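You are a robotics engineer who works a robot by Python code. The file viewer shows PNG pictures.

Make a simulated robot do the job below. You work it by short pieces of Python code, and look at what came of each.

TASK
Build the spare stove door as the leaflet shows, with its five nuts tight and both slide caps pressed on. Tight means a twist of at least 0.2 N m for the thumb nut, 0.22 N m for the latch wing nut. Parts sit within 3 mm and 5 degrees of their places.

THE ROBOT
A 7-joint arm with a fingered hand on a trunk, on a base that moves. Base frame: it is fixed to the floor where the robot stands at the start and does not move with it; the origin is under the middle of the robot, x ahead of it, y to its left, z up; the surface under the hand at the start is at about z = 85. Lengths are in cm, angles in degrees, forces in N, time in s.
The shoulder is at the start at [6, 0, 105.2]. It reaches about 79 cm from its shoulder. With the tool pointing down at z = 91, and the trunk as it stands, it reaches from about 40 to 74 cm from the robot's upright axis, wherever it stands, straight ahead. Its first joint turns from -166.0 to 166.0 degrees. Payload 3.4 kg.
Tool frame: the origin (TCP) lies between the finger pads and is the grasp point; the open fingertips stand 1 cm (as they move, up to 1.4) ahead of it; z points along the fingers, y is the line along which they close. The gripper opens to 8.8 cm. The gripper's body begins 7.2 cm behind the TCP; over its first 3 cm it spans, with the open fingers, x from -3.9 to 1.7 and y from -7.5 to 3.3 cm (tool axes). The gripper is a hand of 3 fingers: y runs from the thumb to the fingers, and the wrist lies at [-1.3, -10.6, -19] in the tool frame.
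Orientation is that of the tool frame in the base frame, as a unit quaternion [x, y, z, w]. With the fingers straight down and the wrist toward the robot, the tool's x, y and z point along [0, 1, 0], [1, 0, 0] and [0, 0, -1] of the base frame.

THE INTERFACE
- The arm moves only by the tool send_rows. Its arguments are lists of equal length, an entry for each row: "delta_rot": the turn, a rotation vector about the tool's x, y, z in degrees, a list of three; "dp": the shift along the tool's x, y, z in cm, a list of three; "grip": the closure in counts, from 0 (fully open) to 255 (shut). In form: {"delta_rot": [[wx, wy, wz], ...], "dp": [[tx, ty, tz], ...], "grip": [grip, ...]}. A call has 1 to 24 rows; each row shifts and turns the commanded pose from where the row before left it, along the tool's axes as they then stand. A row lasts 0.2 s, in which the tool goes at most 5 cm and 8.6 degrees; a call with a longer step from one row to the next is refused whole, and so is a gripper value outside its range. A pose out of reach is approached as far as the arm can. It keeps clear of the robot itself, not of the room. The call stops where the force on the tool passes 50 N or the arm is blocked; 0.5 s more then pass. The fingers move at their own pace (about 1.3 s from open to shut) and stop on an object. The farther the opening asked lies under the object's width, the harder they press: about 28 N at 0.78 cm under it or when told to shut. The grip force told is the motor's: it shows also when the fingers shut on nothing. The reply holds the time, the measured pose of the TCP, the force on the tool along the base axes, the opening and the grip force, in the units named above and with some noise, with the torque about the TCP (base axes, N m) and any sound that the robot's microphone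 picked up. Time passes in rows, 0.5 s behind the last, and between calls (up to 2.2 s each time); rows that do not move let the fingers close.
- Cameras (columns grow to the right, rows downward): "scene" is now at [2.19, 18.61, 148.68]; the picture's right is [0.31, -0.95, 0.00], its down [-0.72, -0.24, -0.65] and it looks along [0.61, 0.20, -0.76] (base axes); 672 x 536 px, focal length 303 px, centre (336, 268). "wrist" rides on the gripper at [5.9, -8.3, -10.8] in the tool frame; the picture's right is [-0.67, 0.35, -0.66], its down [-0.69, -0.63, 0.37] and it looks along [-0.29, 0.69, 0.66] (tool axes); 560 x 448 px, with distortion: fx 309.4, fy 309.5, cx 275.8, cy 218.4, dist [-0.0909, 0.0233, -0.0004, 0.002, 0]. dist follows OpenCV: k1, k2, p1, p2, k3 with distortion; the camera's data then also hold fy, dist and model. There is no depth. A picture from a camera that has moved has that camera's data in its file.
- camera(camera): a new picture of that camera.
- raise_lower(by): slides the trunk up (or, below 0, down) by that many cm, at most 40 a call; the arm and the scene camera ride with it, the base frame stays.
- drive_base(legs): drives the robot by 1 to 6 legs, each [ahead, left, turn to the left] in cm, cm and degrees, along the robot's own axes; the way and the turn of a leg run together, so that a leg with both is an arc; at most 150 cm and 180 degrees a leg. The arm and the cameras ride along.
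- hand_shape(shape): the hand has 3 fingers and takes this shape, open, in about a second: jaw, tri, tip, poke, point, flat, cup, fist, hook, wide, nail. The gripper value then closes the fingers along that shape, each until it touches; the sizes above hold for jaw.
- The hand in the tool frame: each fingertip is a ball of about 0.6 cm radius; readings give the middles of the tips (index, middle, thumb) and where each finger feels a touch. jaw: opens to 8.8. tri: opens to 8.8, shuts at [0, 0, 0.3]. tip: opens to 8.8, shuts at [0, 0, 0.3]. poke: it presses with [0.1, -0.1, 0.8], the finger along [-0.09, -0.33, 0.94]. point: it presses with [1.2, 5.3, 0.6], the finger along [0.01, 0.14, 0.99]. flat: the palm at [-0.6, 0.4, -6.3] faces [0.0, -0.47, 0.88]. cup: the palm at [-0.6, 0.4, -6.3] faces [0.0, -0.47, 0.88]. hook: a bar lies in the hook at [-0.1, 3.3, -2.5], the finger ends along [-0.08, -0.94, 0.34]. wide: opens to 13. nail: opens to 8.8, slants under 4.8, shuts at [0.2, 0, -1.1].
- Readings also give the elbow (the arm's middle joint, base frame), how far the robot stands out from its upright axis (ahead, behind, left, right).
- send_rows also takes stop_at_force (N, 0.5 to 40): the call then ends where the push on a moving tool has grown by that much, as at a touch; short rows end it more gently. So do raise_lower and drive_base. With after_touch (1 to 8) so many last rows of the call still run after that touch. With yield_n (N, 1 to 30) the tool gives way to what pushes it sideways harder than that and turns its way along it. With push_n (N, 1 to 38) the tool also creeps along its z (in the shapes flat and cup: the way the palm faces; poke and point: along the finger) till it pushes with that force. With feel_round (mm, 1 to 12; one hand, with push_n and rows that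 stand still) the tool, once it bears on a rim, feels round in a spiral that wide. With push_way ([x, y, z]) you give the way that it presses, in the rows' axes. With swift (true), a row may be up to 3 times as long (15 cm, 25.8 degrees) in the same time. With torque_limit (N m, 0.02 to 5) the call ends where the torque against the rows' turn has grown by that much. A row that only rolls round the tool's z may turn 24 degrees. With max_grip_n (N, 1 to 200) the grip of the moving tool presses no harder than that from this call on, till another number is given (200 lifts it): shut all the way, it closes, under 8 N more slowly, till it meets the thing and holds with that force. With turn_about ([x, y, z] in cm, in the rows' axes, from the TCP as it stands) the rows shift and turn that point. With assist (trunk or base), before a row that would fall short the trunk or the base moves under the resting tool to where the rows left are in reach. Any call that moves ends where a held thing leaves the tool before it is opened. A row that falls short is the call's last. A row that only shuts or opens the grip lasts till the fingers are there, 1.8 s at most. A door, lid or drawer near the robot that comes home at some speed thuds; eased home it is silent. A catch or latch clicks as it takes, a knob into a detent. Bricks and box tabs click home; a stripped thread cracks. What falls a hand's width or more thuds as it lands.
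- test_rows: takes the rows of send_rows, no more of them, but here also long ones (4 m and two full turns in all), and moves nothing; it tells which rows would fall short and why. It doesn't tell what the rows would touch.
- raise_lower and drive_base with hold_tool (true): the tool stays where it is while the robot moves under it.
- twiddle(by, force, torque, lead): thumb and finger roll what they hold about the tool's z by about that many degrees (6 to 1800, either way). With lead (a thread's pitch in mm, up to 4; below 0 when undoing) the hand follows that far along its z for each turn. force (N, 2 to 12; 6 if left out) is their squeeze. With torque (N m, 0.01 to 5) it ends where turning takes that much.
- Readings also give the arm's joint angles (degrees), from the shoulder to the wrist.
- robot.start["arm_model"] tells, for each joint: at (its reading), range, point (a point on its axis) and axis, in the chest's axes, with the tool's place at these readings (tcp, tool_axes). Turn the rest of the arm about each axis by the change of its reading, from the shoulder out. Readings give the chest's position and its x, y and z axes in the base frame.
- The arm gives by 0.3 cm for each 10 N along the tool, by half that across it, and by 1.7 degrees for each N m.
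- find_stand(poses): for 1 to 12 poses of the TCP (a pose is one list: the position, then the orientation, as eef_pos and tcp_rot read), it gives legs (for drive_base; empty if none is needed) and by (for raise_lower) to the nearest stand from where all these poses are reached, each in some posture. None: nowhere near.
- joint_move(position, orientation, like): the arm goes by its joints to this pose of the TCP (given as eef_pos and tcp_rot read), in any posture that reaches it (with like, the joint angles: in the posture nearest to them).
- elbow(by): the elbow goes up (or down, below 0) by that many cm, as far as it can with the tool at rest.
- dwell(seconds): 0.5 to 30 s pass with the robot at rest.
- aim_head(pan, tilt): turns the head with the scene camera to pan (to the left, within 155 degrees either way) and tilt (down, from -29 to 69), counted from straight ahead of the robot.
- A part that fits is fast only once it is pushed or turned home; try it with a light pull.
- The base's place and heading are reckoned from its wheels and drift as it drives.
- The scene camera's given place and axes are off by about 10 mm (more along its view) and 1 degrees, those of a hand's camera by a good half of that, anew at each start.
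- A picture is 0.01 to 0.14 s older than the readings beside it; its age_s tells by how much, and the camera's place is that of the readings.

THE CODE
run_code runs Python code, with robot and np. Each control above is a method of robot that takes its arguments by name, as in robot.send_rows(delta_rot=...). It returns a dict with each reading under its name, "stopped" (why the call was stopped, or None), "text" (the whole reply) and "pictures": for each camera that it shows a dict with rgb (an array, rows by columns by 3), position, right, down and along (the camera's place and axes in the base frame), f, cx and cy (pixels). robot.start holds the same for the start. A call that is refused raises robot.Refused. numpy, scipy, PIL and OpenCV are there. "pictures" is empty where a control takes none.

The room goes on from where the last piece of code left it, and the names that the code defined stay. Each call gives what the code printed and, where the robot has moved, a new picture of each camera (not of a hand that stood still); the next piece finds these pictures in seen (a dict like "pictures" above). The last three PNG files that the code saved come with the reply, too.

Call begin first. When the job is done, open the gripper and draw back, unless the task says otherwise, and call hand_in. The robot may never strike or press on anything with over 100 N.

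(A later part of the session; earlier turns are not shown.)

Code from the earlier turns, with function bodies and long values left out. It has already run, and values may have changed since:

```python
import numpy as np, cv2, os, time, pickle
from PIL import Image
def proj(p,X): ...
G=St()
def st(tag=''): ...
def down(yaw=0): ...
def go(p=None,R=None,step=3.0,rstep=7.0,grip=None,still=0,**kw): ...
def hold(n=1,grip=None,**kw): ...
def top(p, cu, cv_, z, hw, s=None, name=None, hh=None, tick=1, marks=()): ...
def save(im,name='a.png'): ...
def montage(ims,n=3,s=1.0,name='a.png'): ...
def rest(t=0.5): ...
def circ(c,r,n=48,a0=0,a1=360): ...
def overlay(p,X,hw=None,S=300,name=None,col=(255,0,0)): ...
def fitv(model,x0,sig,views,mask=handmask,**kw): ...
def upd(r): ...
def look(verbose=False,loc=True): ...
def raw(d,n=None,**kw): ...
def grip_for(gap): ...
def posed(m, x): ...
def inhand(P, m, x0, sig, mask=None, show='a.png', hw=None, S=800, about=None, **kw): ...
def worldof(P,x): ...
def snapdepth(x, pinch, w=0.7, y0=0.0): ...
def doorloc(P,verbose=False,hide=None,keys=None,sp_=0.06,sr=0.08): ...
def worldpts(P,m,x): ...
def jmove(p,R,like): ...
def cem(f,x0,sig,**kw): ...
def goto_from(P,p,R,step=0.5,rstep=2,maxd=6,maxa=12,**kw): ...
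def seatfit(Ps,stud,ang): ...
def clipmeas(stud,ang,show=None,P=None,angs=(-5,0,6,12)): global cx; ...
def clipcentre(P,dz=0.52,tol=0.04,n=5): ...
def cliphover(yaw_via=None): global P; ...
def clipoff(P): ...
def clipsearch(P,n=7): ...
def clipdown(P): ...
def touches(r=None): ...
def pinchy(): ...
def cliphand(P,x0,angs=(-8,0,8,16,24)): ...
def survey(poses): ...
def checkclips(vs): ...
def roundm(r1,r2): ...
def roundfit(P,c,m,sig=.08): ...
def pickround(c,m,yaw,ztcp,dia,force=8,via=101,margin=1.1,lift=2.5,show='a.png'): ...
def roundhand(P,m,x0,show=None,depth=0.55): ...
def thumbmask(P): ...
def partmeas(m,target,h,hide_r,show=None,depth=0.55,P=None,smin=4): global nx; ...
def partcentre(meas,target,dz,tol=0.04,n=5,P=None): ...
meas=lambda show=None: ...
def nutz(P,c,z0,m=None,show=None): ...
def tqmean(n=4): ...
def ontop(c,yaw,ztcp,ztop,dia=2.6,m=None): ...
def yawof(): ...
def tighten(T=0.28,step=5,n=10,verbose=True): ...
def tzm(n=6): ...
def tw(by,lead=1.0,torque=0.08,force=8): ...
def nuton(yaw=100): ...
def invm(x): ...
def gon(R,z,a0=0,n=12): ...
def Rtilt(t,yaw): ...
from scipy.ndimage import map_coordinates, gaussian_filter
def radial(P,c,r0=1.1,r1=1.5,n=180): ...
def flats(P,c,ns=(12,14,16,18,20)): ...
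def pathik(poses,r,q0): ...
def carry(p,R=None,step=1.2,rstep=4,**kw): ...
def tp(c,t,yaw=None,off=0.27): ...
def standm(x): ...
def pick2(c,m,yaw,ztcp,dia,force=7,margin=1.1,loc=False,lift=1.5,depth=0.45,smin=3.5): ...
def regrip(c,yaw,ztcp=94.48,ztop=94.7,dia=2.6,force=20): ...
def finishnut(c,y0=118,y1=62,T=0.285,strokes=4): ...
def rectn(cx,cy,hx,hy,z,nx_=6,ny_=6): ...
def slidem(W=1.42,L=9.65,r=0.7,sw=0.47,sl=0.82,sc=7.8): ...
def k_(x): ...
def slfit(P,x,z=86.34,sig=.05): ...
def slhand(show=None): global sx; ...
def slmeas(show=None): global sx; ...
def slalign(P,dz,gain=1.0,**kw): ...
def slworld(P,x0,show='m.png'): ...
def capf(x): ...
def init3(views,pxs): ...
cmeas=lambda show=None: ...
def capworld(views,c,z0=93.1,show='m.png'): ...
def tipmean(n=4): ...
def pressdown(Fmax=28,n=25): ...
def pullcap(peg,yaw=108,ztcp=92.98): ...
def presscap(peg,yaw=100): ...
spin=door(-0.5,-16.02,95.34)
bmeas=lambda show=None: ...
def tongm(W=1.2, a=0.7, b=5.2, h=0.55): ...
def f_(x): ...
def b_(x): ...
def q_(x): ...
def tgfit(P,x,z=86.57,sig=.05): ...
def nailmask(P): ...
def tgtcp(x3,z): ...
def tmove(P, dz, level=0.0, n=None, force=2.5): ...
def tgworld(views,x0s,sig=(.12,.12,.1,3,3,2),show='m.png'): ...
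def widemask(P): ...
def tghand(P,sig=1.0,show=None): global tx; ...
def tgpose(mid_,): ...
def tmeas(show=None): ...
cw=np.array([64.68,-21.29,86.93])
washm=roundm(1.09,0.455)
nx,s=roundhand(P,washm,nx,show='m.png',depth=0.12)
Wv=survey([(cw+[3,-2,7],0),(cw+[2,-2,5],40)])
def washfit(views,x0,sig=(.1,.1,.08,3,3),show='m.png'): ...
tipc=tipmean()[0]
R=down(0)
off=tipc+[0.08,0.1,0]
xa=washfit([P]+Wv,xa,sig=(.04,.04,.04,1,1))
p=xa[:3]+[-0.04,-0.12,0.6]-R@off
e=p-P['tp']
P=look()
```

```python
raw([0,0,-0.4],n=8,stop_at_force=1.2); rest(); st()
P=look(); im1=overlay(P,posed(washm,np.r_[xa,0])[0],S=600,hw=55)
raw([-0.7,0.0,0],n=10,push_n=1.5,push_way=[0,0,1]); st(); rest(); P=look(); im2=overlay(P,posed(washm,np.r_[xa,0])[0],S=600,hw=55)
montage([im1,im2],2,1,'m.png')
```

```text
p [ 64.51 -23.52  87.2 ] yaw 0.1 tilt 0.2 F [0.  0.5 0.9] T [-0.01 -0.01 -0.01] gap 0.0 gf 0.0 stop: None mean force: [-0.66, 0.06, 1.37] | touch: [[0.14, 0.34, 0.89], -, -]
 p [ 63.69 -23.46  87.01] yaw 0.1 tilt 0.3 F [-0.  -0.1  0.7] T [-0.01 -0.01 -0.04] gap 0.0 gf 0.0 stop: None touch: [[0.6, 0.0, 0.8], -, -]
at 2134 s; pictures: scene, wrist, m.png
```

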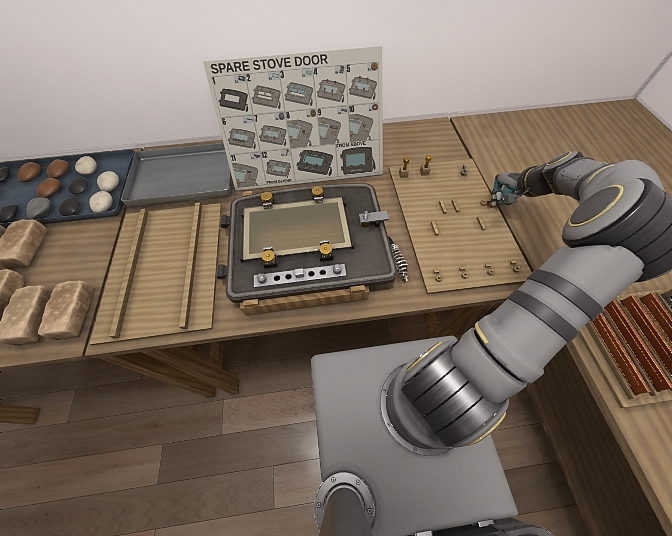

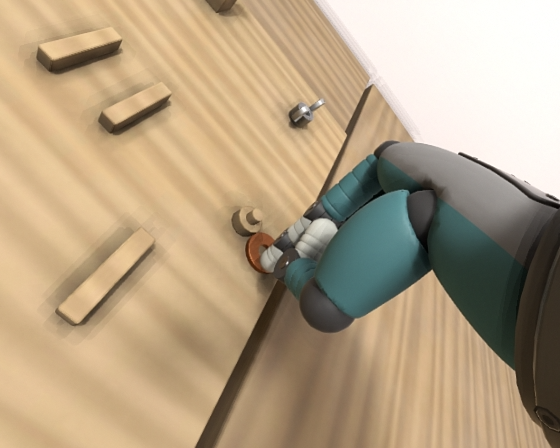

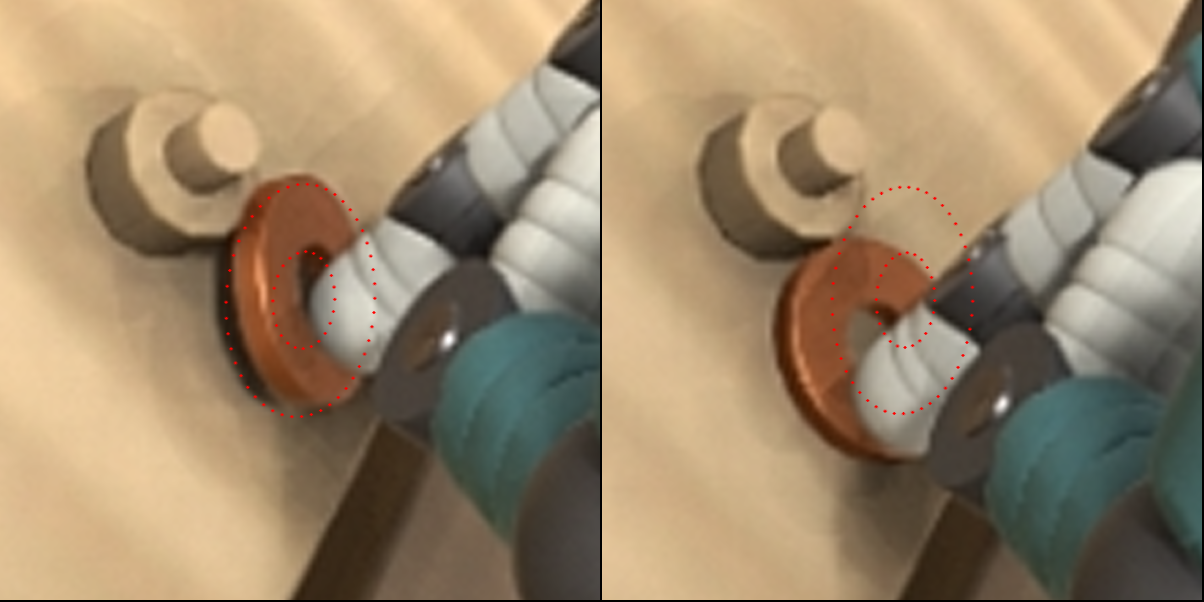

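```python
def drag(d,n):
    raw(d,n=n,push_n=2.0,push_way=[0,0,1]); rest(); P=look()
    c0=P['tp']+P['tR']@[0.35,0.25,0]; c0[2]=86.25
    Q=dict(P); x,s=fitv(lambda x:(washm[0]+[x[0],x[1],86.25],washm[1]),c0[:2],[.12,.12],[Q],it=10,n=50); print('tcp',G.p.round(2),'washer',x.round(2),'off',(x-c0[:2]).round(2),round(s,1),G.fm.round(1))
    return overlay(P,washm[0]+[x[0],x[1],86.25],S=450,hw=55),x
ims=[]
for d,n in (([-1.7,0.3,0],10),([-0.1,2.5,0],12)):
    im,xw2=drag(d,n); ims.append(im)
montage(ims,len(ims),1,'m.png')
```

```text
tcp [ 61.96 -23.19  87.04] washer [ 62.53 -22.77] off [0.32 0.04] 6.7 [-0.4  0.   0.8]
tcp [ 61.9  -20.82  87.01] washer [ 62.46 -20.68] off [ 0.28 -0.36] 6.1 [-0.  -0.7  2.8]
at 2141 s; pictures: scene, wrist, m.png
```

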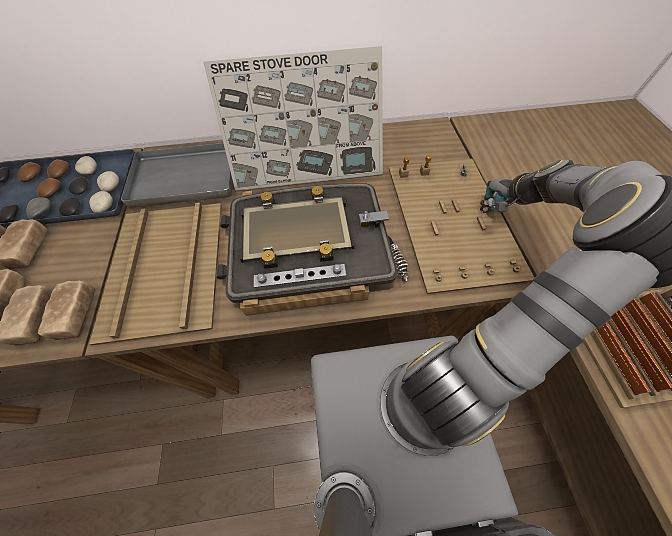

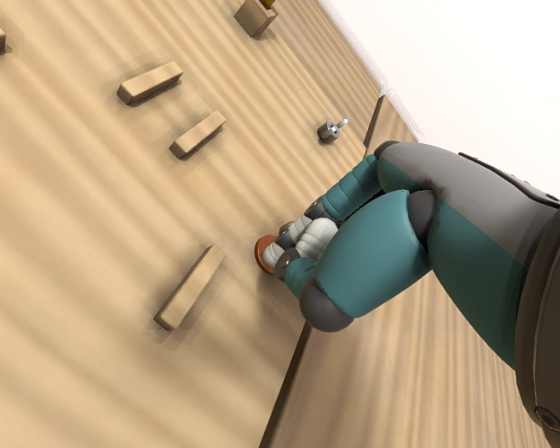

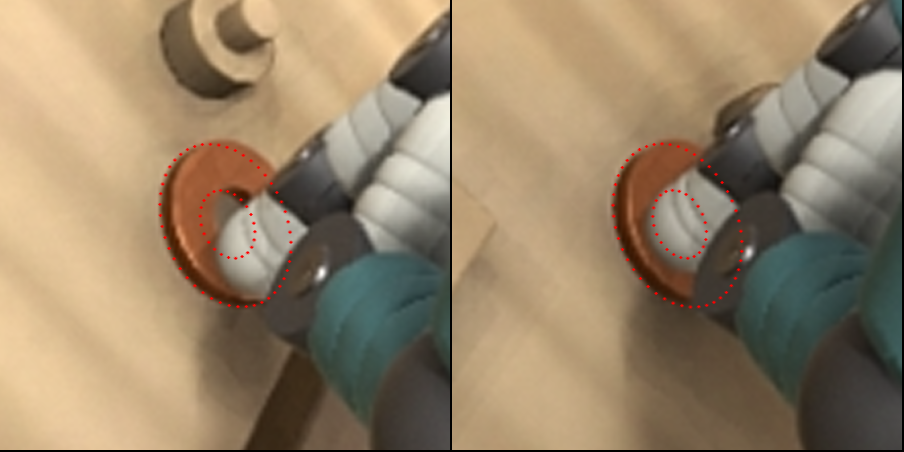

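```python
ims=[]
for d,n in (([-0.3,2.5,0],12),([0,2.3,0],12),([-2,1.8,0],12),([-2,1.8,0],12)):
    im,xw2=drag(d,n); ims.append(im)
    assert np.linalg.norm(xw2-G.p[:2])<1.1
montage(ims,len(ims),1,'m.png')
raw([0,0,4],n=5); upd(robot.hand_shape(shape='nail')); hold(8,grip=grip_for(3.2)); st(); print(G.tips)
```

```text
tcp [ 61.62 -18.22  86.98] washer [ 62.19 -18.12] off [ 0.27 -0.34] 5.9 [ 0.1 -0.4  1.5]
tcp [ 61.71 -15.87  86.98] washer [ 62.25 -15.9 ] off [ 0.29 -0.36] 5.8 [-0.2 -0.2  2. ]
tcp [ 59.51 -14.16  86.97] washer [ 60.22 -14.06] off [ 0.33 -0.31] 6.3 [0.3 0.3 0.9]
tcp [ 57.5  -12.32  86.91] washer [ 58.06 -12.25] off [ 0.25 -0.3 ] 6.6 [0.1 0.1 2.5]
 p [ 57.53 -12.36  90.95] yaw 0.1 tilt 0.3 F [0.4 0.3 0.3] T [-0.01 -0.03  0.01] gap 3.18 gf 0.0 stop: None mean force: [0.12, 0.11, -0.04]
[[ 0.02  2.16 -1.08]
 [-0.82 -0.28 -3.95]
 [ 0.02 -2.33 -1.1 ]]
at 2160 s; pictures: scene, wrist, m.png
```

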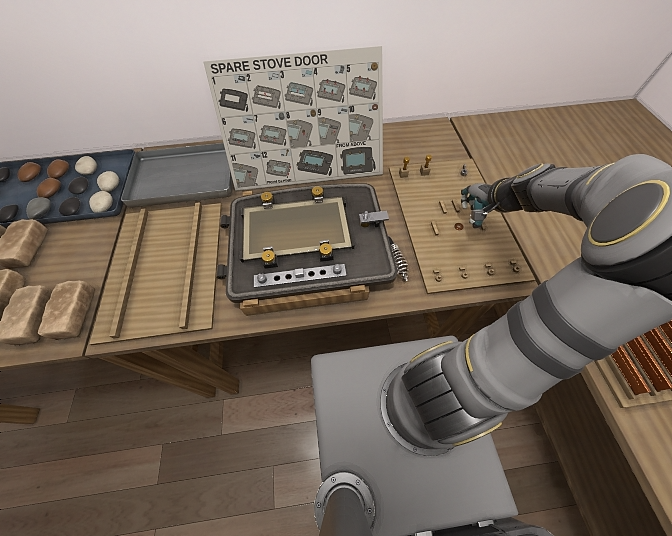

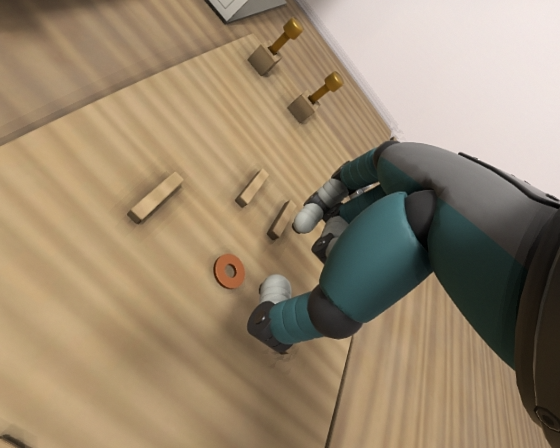

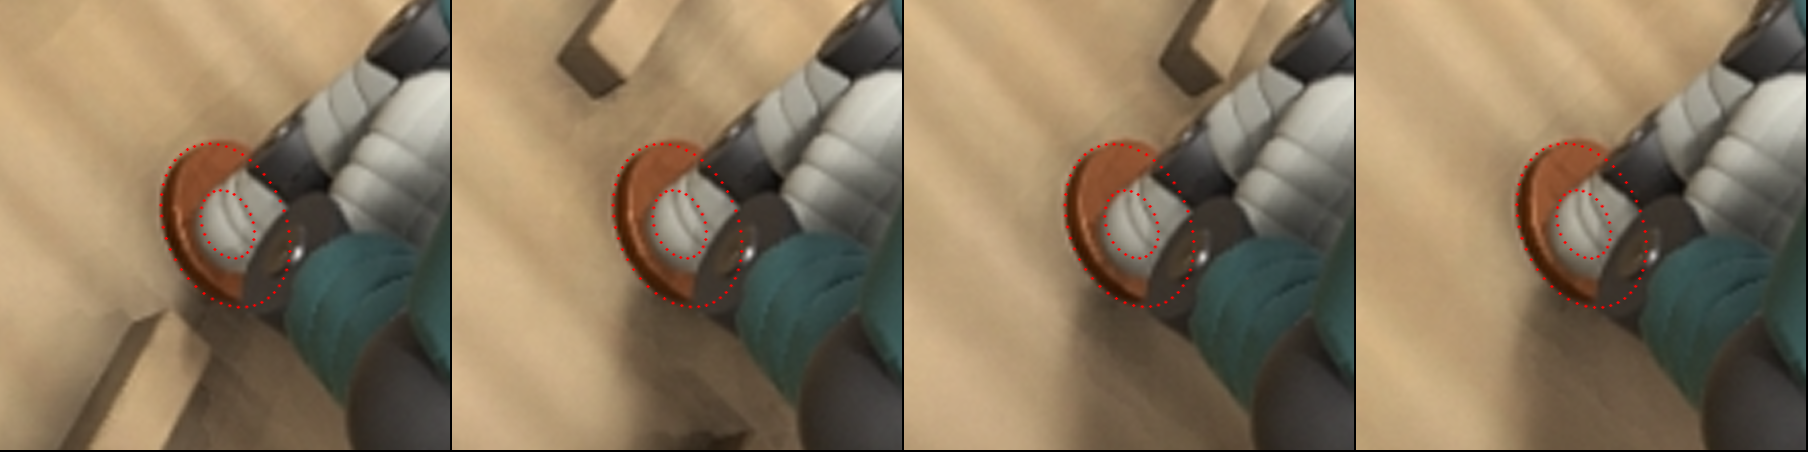

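```python
def nailpick(c,m,R,off=(0.1,-0.08),force=5,zb=85.98):
    c=np.array(c,float); o=R@[off[0],off[1],0]
    go(np.r_[c[:2]-o[:2],zb+2.5],R,step=1,stop_at_force=3); rest(); P=look(); c,s=roundfit(P,c,m); print(c,s); assert s>4
    goto_from(P,np.r_[c[:2]-o[:2],zb-0.1],R,step=0.5,stop_at_force=2)
    for k in range(4):
        rest(); P=look(); P['mask']=nailmask(P); c,s=roundfit(P,c,m,.05); e=np.r_[c[:2]-o[:2]-P['tp'][:2],0]; print(e.round(2),round(s,1)); assert np.abs(e).max()<0.5
        if np.abs(e).max()<0.06: break
        raw(e*0.8,n=1)
    raw([0,0,-0.6],n=8,stop_at_force=2); hold(3,push_n=3); st()
    hold(4,grip=255,max_grip_n=force,push_n=3); st(); print(G.tips)
    raw([0,0,0.8],n=2); rest(); st()
def washhand(P,show=None):
    global nx
    Q=dict(P); Q['mask']=nailmask(P); out=[]
    for rx in (0,-10,10):
        out.append(inhand(Q,washm,nx+[0,0,0,rx,0,0],[.06,.08,.08,4,4,0],it=11,n=50,show=None))
    x,s=max(out,key=lambda a:a[1])
    if show: inhand(Q,washm,x,[.005]*3+[.1,.1,0],it=2,n=20,hw=50,S=600,show=show)
    nx=snapdepth(x,[0,0,-0.12],y0=pinchy()); print('washer in hand',nx.round(2),'score %.1f'%s,'gap',G.gap,touches()[0],touches()[2]); return s
nailpick(np.r_[xw2,86.24],washm,down(0))
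P=look(loc=False); nx=np.array([-0.08,0.1,0.75,0,0,0]); washhand(P,'m.png')
```

```text
[ 58.356 -12.381  86.24 ] 5.149231746913625
[ 0.01 -0.04  0.  ] 5.2
 p [ 58.41 -12.47  85.63] yaw 0.1 tilt 0.3 F [-0.6  0.2  1.7] T [ 0.01 -0.06  0.01] gap 3.11 gf 0.0 stop: None mean force: [-0.06, 0.19, 2.43] | touch: [[0.36, 1.96, -0.38], -, -]
 p [ 58.39 -12.47  85.57] yaw 0.1 tilt 0.3 F [0.2 0.3 3.2] T [0.03 0.01 0.  ] gap 1.57 gf 4.9 stop: None mean force: [0.51, 0.03, 3.19] | touch: [[0.24, 0.91, -0.68], -, [-0.07, -1.23, -0.61]]
[[ 0.25  1.23 -1.11]
 [-0.69 -0.25 -4.42]
 [ 0.26 -1.53 -1.07]]
 p [ 58.51 -12.5   86.29] yaw 0.1 tilt 0.3 F [ 0.3  0.6 -0.5] T [ 0.01  0.01 -0.01] gap 1.51 gf 4.6 stop: None mean force: [0.2, -0.01, 0.28] | touch: [[-0.08, 0.91, -0.61], -, [-0.06, -1.18, -0.55]]
washer in hand [-0.12  0.08  0.59 -2.59 -1.89 -0.  ] score 4.7 gap 1.51 [-0.08  0.91 -0.61] [-0.06 -1.18 -0.55]
at 2170 s; pictures: scene, wrist, m.png
```

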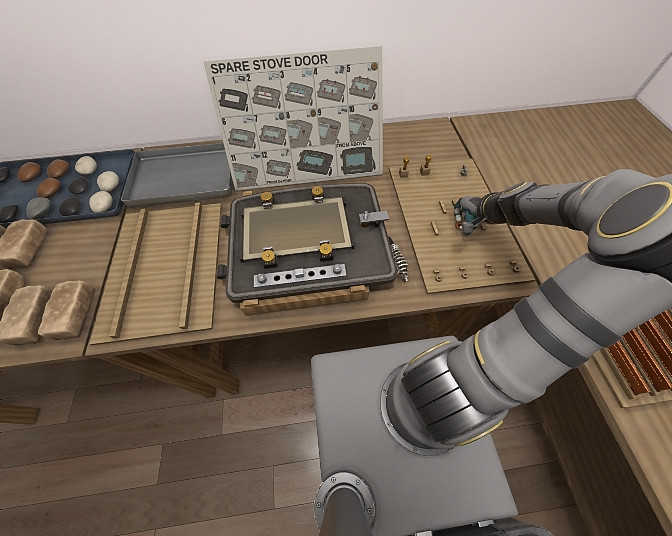

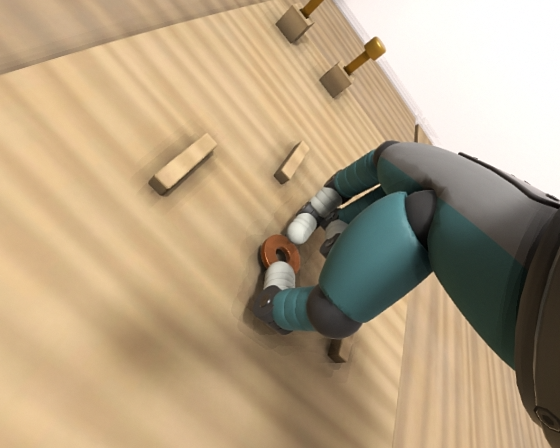

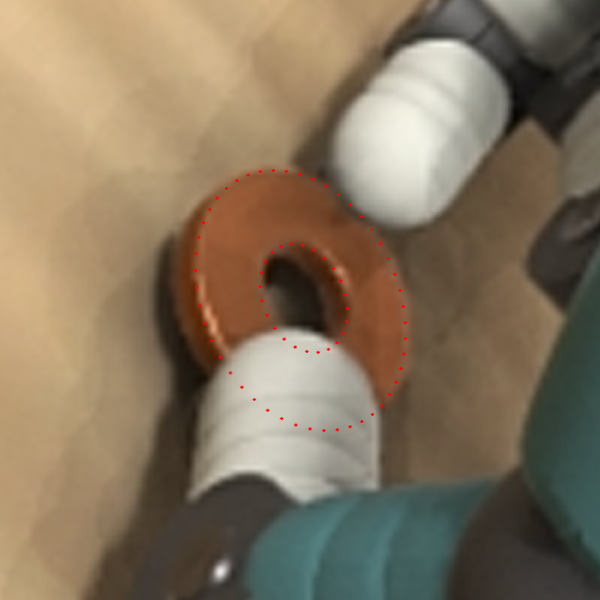

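```python
def wmeas(show=None):
    rest(); P=look(loc=False); assert touches()[2] is not None; s=washhand(P); assert s>3
    pw,Rw=worldof(P,nx); P['mask']=P['mask']*(nailmask(P)>0); X=doorloc(P,hide=circ(pw,1.3)[0]); pw,Rw=worldof(P,nx); P['bot']=pw-0.25*Rw[:,2]
    print('   bottom-spin',(P['bot']-spin).round(2),'tilt',np.degrees(Rw[:2,2]).round(1),'F',G.fm.round(1),'loc',P['dx'][:3].round(2))
    if show: montage([overlay(P,np.vstack([X,worldpts(P,washm,nx)]),S=700,hw=200),overlay(P,np.vstack([circ(spin,0.3,24)[0],worldpts(P,washm,nx)]),S=700,hw=45)],2,1,show)
    return P
carry([58.5,-11,88],down(0),step=0.7); carry([59,-3,89],down(0),step=0.9); rest(); washhand(look(loc=False))
carry([59,-1.5,96.2],down(0),step=0.9); carry(spin+[0.1,-0.08,0.6],down(0),step=1.0); print(G.q)
P=wmeas('m.png')
```

```text
Traceback (most recent call last):
  File "code221", line 7, in <module>
    carry([58.5,-11,88],down(0),step=0.7); carry([59,-3,89],down(0),step=0.9); rest(); washhand(look(loc=False))
    ~~~~~^^^^^^^^^^^^^^^^^^^^^^^^^^^^^^^^
  File "code136", line 3, in carry
    assert not G.r['stopped'],G.r['stopped']
           ^^^^^^^^^^^^^^^^^^
AssertionError: stopped in row 4: the held thing left the tool; the commanded pose is now the measured one
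at 2172 s; pictures: scene, wrist
```

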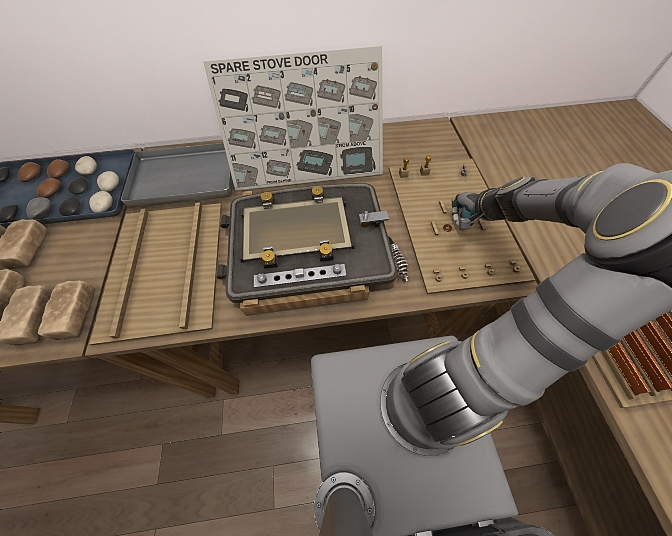

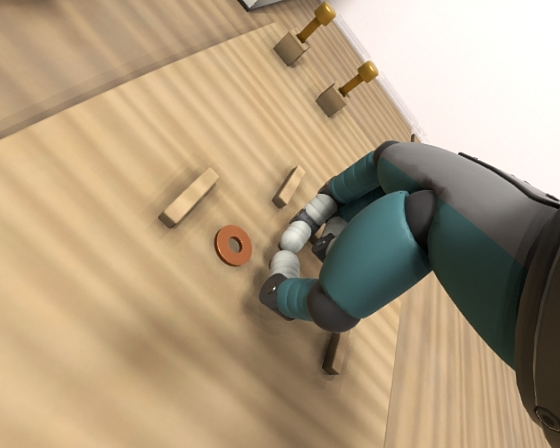

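```python
hold(2,grip=grip_for(3.2)); raw([0,0,2],n=2); rest(); P=look()
def findwash(P,c,z=86.24,r=2.5):
    # reddish blob in the rectified picture, then an edge fit
    g=np.arange(-r,r,0.05); U,V=np.meshgrid(c[0]+g,c[1]+g,indexing='ij'); px=proj(P,np.c_[U.ravel(),V.ravel(),np.full(U.size,z)])
    im=np.stack([map_coordinates(P['rgb'][...,k].astype(float),[px[:,1],px[:,0]],order=1) for k in range(3)],-1)
    m=(im[:,0]>1.55*im[:,1])&(im[:,0]>60); assert m.sum()>300,m.sum()
    c,s=roundfit(P,np.array([U.ravel()[m].mean(),V.ravel()[m].mean(),z]),washm); print('washer at',c.round(2),round(s,1),m.sum()); return c
cw=findwash(P,[58,-9.5])
save(overlay(P,washm[0]+cw,S=600,hw=80),'m.png')
```

```text
washer at [58.39 -9.45 86.24] 5.5 1288
at 2174 s; pictures: scene, wrist, m.png
```

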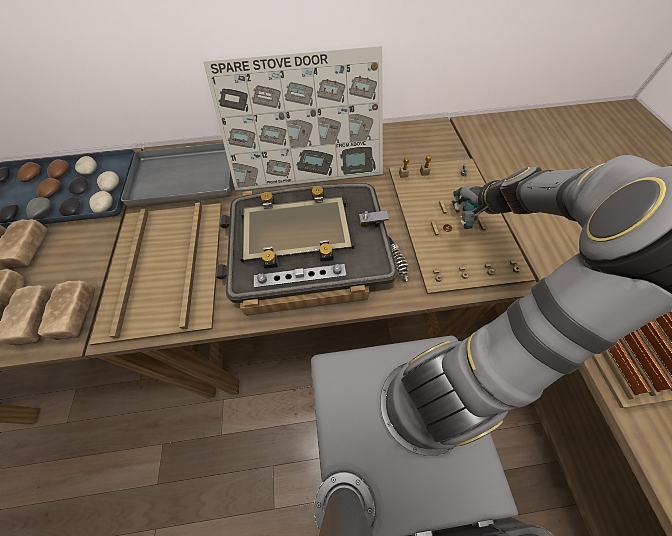

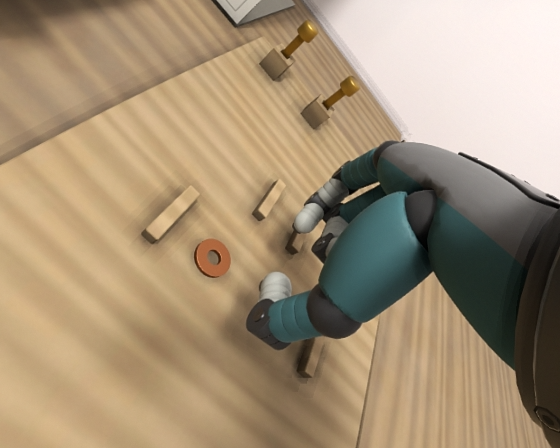

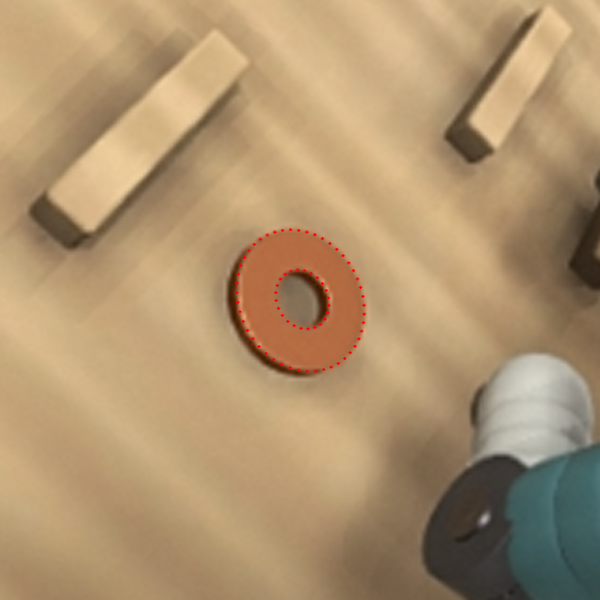

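```python
import inspect
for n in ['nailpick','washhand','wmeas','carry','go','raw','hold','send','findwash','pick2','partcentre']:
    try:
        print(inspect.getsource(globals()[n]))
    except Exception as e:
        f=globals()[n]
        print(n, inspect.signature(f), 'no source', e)
st()
```

```text
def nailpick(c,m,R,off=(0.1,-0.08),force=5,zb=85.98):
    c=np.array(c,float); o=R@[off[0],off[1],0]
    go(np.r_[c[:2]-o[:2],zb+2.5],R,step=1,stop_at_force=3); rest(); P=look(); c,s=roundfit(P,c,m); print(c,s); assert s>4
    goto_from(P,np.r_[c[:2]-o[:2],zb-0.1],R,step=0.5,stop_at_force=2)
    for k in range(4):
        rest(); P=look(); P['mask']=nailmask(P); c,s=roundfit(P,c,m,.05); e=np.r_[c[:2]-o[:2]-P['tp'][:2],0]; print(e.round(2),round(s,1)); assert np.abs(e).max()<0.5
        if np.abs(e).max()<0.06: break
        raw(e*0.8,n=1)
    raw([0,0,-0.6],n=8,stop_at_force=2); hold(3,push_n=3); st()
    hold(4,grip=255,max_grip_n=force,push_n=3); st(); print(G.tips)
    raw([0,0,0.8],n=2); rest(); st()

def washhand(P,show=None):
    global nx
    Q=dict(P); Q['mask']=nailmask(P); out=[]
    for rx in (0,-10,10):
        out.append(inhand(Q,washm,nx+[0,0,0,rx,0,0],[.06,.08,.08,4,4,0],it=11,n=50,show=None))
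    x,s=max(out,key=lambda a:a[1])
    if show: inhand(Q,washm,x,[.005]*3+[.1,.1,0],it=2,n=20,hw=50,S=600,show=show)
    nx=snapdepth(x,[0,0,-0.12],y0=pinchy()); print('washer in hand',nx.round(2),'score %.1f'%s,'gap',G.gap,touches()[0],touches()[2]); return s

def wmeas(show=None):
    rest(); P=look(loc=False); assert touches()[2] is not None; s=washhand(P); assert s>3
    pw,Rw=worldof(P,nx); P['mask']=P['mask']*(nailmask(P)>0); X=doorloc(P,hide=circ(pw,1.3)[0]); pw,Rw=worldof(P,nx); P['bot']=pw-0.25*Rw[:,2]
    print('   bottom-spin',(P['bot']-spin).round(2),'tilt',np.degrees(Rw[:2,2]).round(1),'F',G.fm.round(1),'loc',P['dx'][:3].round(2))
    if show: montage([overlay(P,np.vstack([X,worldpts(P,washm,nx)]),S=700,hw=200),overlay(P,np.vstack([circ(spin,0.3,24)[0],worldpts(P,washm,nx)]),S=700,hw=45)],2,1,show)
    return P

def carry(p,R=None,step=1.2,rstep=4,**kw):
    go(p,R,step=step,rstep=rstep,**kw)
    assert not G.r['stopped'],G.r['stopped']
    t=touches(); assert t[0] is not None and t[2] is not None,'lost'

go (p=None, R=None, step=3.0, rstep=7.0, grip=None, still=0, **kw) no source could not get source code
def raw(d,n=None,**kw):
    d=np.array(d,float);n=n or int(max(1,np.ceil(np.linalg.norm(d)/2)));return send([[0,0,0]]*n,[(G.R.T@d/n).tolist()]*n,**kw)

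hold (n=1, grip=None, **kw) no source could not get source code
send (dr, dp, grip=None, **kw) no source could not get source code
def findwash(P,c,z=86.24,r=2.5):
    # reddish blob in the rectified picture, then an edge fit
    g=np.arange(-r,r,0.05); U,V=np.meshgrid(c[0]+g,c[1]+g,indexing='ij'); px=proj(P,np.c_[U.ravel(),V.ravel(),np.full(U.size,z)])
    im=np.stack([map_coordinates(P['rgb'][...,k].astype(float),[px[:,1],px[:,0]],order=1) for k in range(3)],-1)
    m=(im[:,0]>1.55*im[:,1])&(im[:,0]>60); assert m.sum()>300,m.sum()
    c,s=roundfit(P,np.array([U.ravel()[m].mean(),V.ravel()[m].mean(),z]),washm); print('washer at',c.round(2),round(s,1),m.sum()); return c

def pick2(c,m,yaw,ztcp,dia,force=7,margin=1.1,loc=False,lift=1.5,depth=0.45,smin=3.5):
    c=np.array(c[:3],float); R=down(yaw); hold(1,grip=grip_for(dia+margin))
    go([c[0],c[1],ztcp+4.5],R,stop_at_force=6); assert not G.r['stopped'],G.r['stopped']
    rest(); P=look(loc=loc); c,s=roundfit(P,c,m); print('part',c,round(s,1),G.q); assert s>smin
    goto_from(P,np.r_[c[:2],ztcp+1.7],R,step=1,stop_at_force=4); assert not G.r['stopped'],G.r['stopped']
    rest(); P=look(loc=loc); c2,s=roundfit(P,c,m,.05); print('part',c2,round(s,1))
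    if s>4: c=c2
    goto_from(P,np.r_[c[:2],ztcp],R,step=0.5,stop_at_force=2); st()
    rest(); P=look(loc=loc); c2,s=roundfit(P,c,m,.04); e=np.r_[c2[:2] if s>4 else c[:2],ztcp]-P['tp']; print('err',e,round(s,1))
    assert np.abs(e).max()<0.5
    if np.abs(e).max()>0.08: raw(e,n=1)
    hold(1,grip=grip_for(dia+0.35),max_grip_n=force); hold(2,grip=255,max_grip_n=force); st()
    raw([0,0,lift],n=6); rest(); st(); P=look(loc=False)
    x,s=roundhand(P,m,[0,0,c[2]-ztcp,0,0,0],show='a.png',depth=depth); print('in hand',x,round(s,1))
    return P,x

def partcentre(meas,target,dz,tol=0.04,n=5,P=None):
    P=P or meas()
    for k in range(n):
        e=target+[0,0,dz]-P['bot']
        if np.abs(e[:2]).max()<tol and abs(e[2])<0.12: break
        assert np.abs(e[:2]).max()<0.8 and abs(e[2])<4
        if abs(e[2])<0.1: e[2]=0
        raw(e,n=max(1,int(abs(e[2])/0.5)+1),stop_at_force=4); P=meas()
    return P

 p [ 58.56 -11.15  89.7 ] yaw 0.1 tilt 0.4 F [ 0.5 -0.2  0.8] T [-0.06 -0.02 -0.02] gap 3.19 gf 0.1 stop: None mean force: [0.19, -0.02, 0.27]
at 2174 s; pictures: none, as the robot has not moved
```

```python
P=look(); cw=findwash(P,cw)
Image.fromarray(P['rgb']).resize((1120,896)).save('a.png')
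S=robot.camera(camera='scene')['pictures']['scene']; Image.fromarray(S['rgb']).resize((1344,1072)).save('b.png')
print(G.tips, nx)
```

```text
washer at [58.38 -9.44 86.24] 5.3 1292
[[ 0.09  2.24 -1.14]
 [-0.76 -0.33 -3.96]
 [ 0.08 -2.13 -1.18]] [-0.124  0.075  0.587 -2.594 -1.888 -0.   ]
at 2174 s; pictures: a.png, b.png
```

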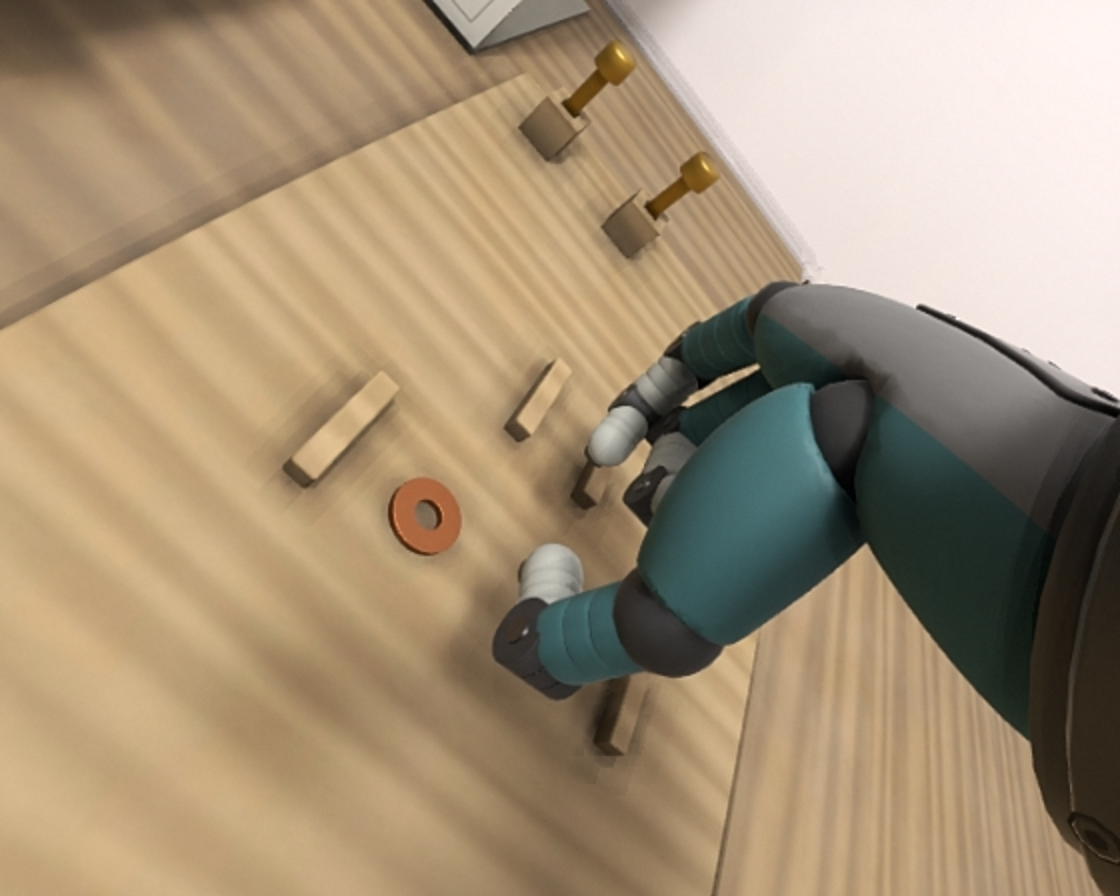

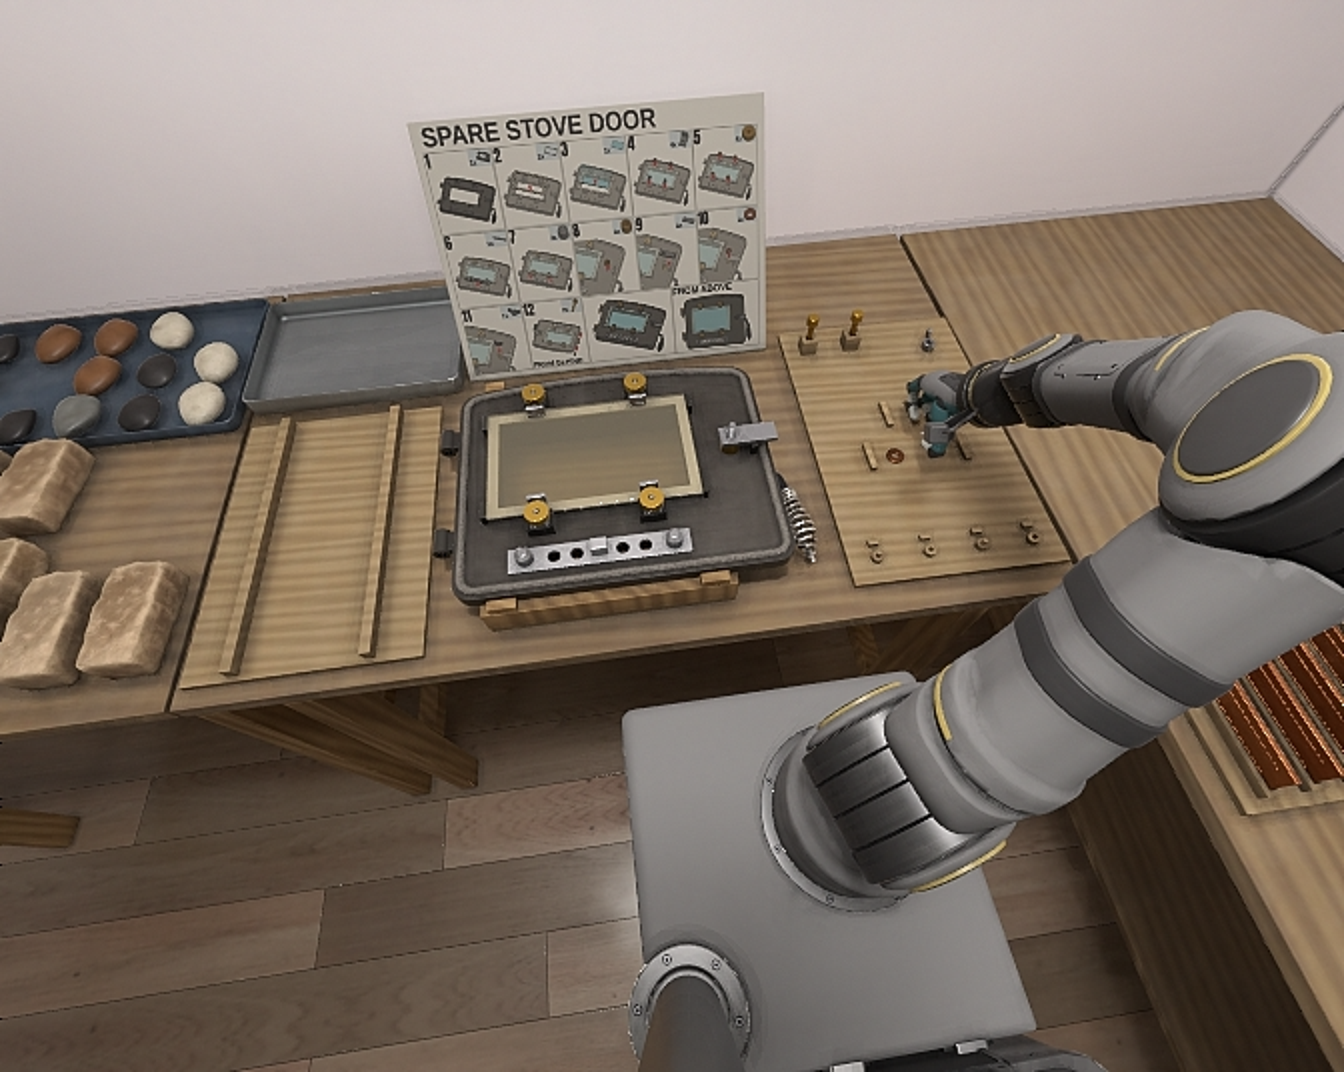

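```python
nailpick(cw,washm,down(0),off=(-0.03,-0.08),force=3)
P=look(loc=False); nx=np.array([-0.12,0.08,0.59,0,0,0]); washhand(P,show='a.png'); print(G.r['text'][-900:])
```

```text
[58.362 -9.413 86.24 ] 5.287731196899303
[-0.01  0.05  0.  ] 5.2
 p [58.39 -9.41 85.55] yaw -0.1 tilt 0.2 F [-0.3 -0.6  1.9] T [-0.   -0.06  0.03] gap 3.19 gf 0.0 stop: None mean force: [0.2, -0.76, 2.16] | touch: [[0.41, 2.01, -0.36], -, -]
 p [58.39 -9.41 85.53] yaw 0.0 tilt 0.2 F [-0.9 -0.5  3.9] T [0.01 0.01 0.  ] gap 1.72 gf 2.8 stop: None mean force: [-0.52, -0.32, 2.66] | touch: [[0.25, 0.92, -0.82], -, [-0.08, -1.23, -0.56]]
[[ 0.22  1.33 -1.14]
 [-0.74 -0.29 -4.45]
 [ 0.17 -1.58 -1.04]]
 p [58.47 -9.32 86.17] yaw 0.0 tilt 0.2 F [ 0.7 -0.4 -0.4] T [-0.02  0.03 -0.01] gap 1.62 gf 3.5 stop: None mean force: [-0.16, 0.09, -0.18] | touch: [[-0.24, 0.87, -0.6], -, [-0.09, -1.04, -0.62]]
washer in hand [-0.09  0.1   0.57 -0.57 -2.11  0.  ] score 4.6 gap 1.62 [-0.24  0.87 -0.6 ] [-0.09 -1.04 -0.62]
clock: 2183.9
eef_pos: [57.85, 13.17, 86.17]
tcp_rot: [0.557, 0.831, -0.001, 0.001]
ft_force: [0.8, -0.1, -0.4]
mean force: [-0.16, 0.09, -0.18]
torque: [-0.03, 0.02, -0.01]
finger_gap: 1.62
finger_force: 3.5
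shape: nail
fingertips: [[0.22, 1.33, -1.14], [-0.74, -0.29, -4.45], [0.23, -1.56, -1.19]]
touch: [[-0.24, 0.87, -0.6], -, [-0.09, -1.04, -0.62]]
joint angles: [72.8, 29.0, 41.9, 120.4, 26.6, 8.6, -65.7]
elbow: [25.98, 5.63, 126.61]
trunk travel left (down, up): [-52.4, 6.6]
robot x, y, heading: [9.33, 13.06, 21.7]
stands out: [49.8, 27.3, 26.8, 27.6]
chest position: [9.13, 13.42, 105.07]
chest axes: [[0.9289, 0.3703, 0.0004], [-0.3703, 0.9289, -0.0001], [-0.0004, -0.0001, 1.0]]
head pan, tilt: [-8.0, 58.0]
at 2184 s; pictures: scene, wrist, a.png
```

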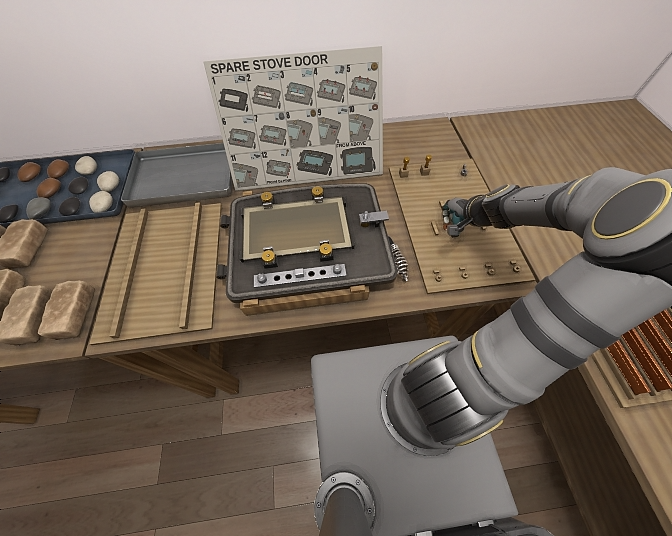

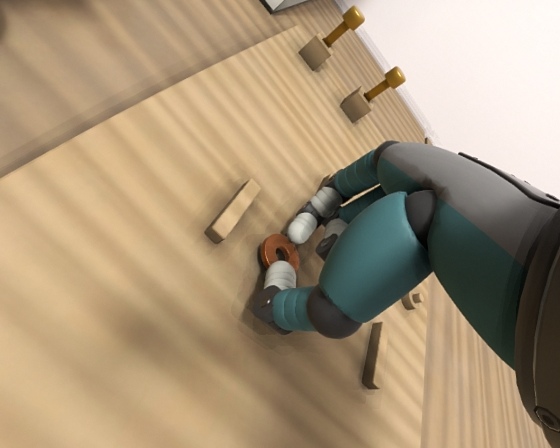

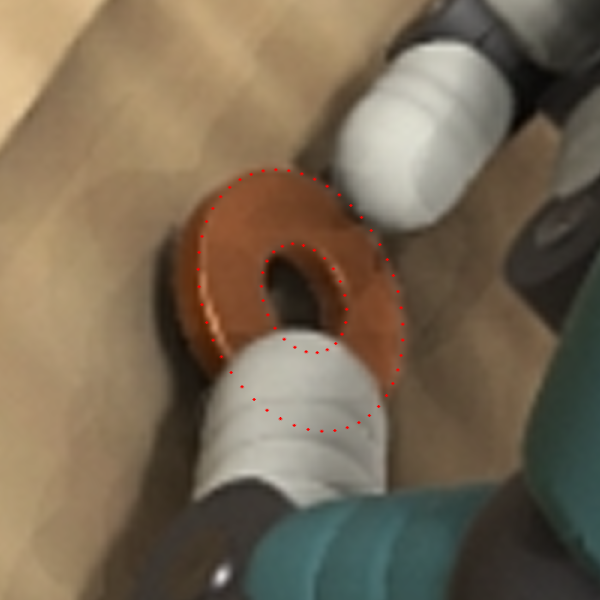

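```python
def brief(): 
    t=touches(); print(G.r['clock'] if 'clock' in G.r else '', 'gap',G.gap,t[0],t[2],G.tips[0],G.tips[2])
for d in ([-0.6,0,0],[0.6,0,0],[-1.2,0,0.0],[0,1.0,0.2]):
    raw(d,n=2); brief()
    if touches()[2] is None: break
rest(); P=look(loc=False); washhand(P,show='a.png')
```

```text
2184.7 gap 1.62 [-0.22  0.85 -0.55] [-0.08 -1.16 -0.63] [ 0.22  1.33 -1.14] [ 0.23 -1.56 -1.19]
2185.4 gap 1.62 [-0.17  0.92 -0.65] [-0.06 -1.09 -0.65] [ 0.22  1.33 -1.14] [ 0.23 -1.56 -1.19]
2186.1 gap 1.62 [-0.17  0.84 -0.59] [-0.14 -1.11 -0.59] [ 0.22  1.33 -1.14] [ 0.23 -1.56 -1.19]
2187.0 gap 1.62 [-0.25  0.92 -0.6 ] [-0.07 -1.11 -0.56] [ 0.22  1.33 -1.14] [ 0.23 -1.56 -1.19]
washer in hand [-0.07  0.08  0.55 -0.62 -3.57  0.  ] score 4.6 gap 1.62 [-0.19  0.88 -0.59] [-0.04 -1.01 -0.63]
at 2188 s; pictures: scene, wrist, a.png
```

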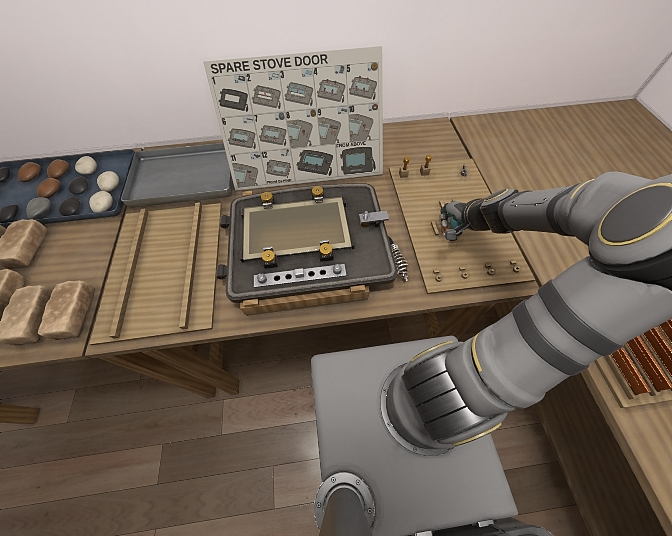

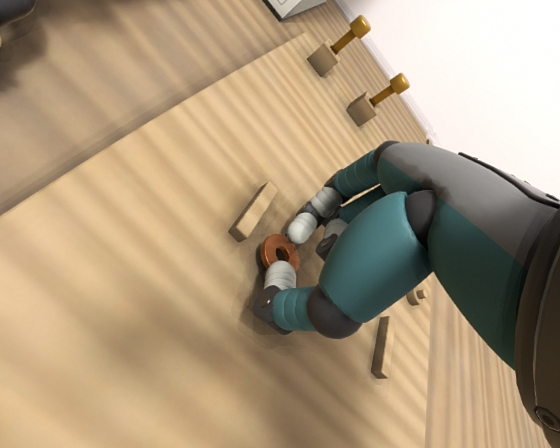

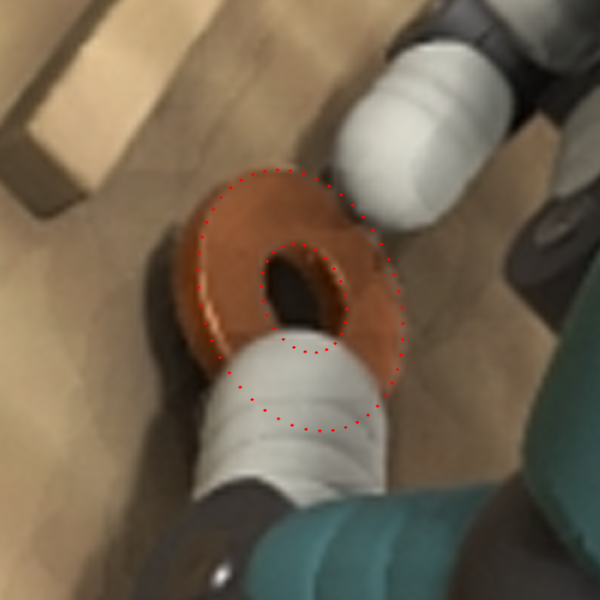

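```python
R=down(0)
carry([58.0,-8.0,88.5],R,step=1.0); brief()
carry([58.5,-2.0,90.0],R,step=1.0); brief()
carry([58.8,2.0,96.2],R,step=1.0); brief()
carry(spin+[0.1,-0.08,0.7],R,step=1.0); brief()
P=wmeas('a.png')
```

```text
2188.7 gap 1.62 [-0.23  0.92 -0.63] [-0.08 -1.1  -0.64] [ 0.22  1.33 -1.14] [ 0.23 -1.56 -1.19]
2190.4 gap 1.62 [-0.25  0.89 -0.61] [-0.05 -1.11 -0.62] [ 0.22  1.33 -1.14] [ 0.23 -1.56 -1.19]
2192.6 gap 1.62 [-0.16  0.95 -0.63] [-0.07 -1.09 -0.67] [ 0.22  1.33 -1.14] [ 0.23 -1.56 -1.19]
2195.2 gap 1.62 [-0.19  0.89 -0.64] [-0.1  -1.13 -0.57] [ 0.22  1.33 -1.14] [ 0.23 -1.56 -1.19]
washer in hand [-0.09  0.12  0.55 -3.87 -2.9   0.  ] score 4.0 gap 1.62 [-0.21  0.89 -0.62] [-0.05 -1.11 -0.62]
   bottom-spin [-0.03  0.15  0.94] tilt [-2.9  3.7] F [-0.3 -0.2  0.1] loc [ 0.01  0.04 -0.02]
at 2196 s; pictures: scene, wrist, a.png
```

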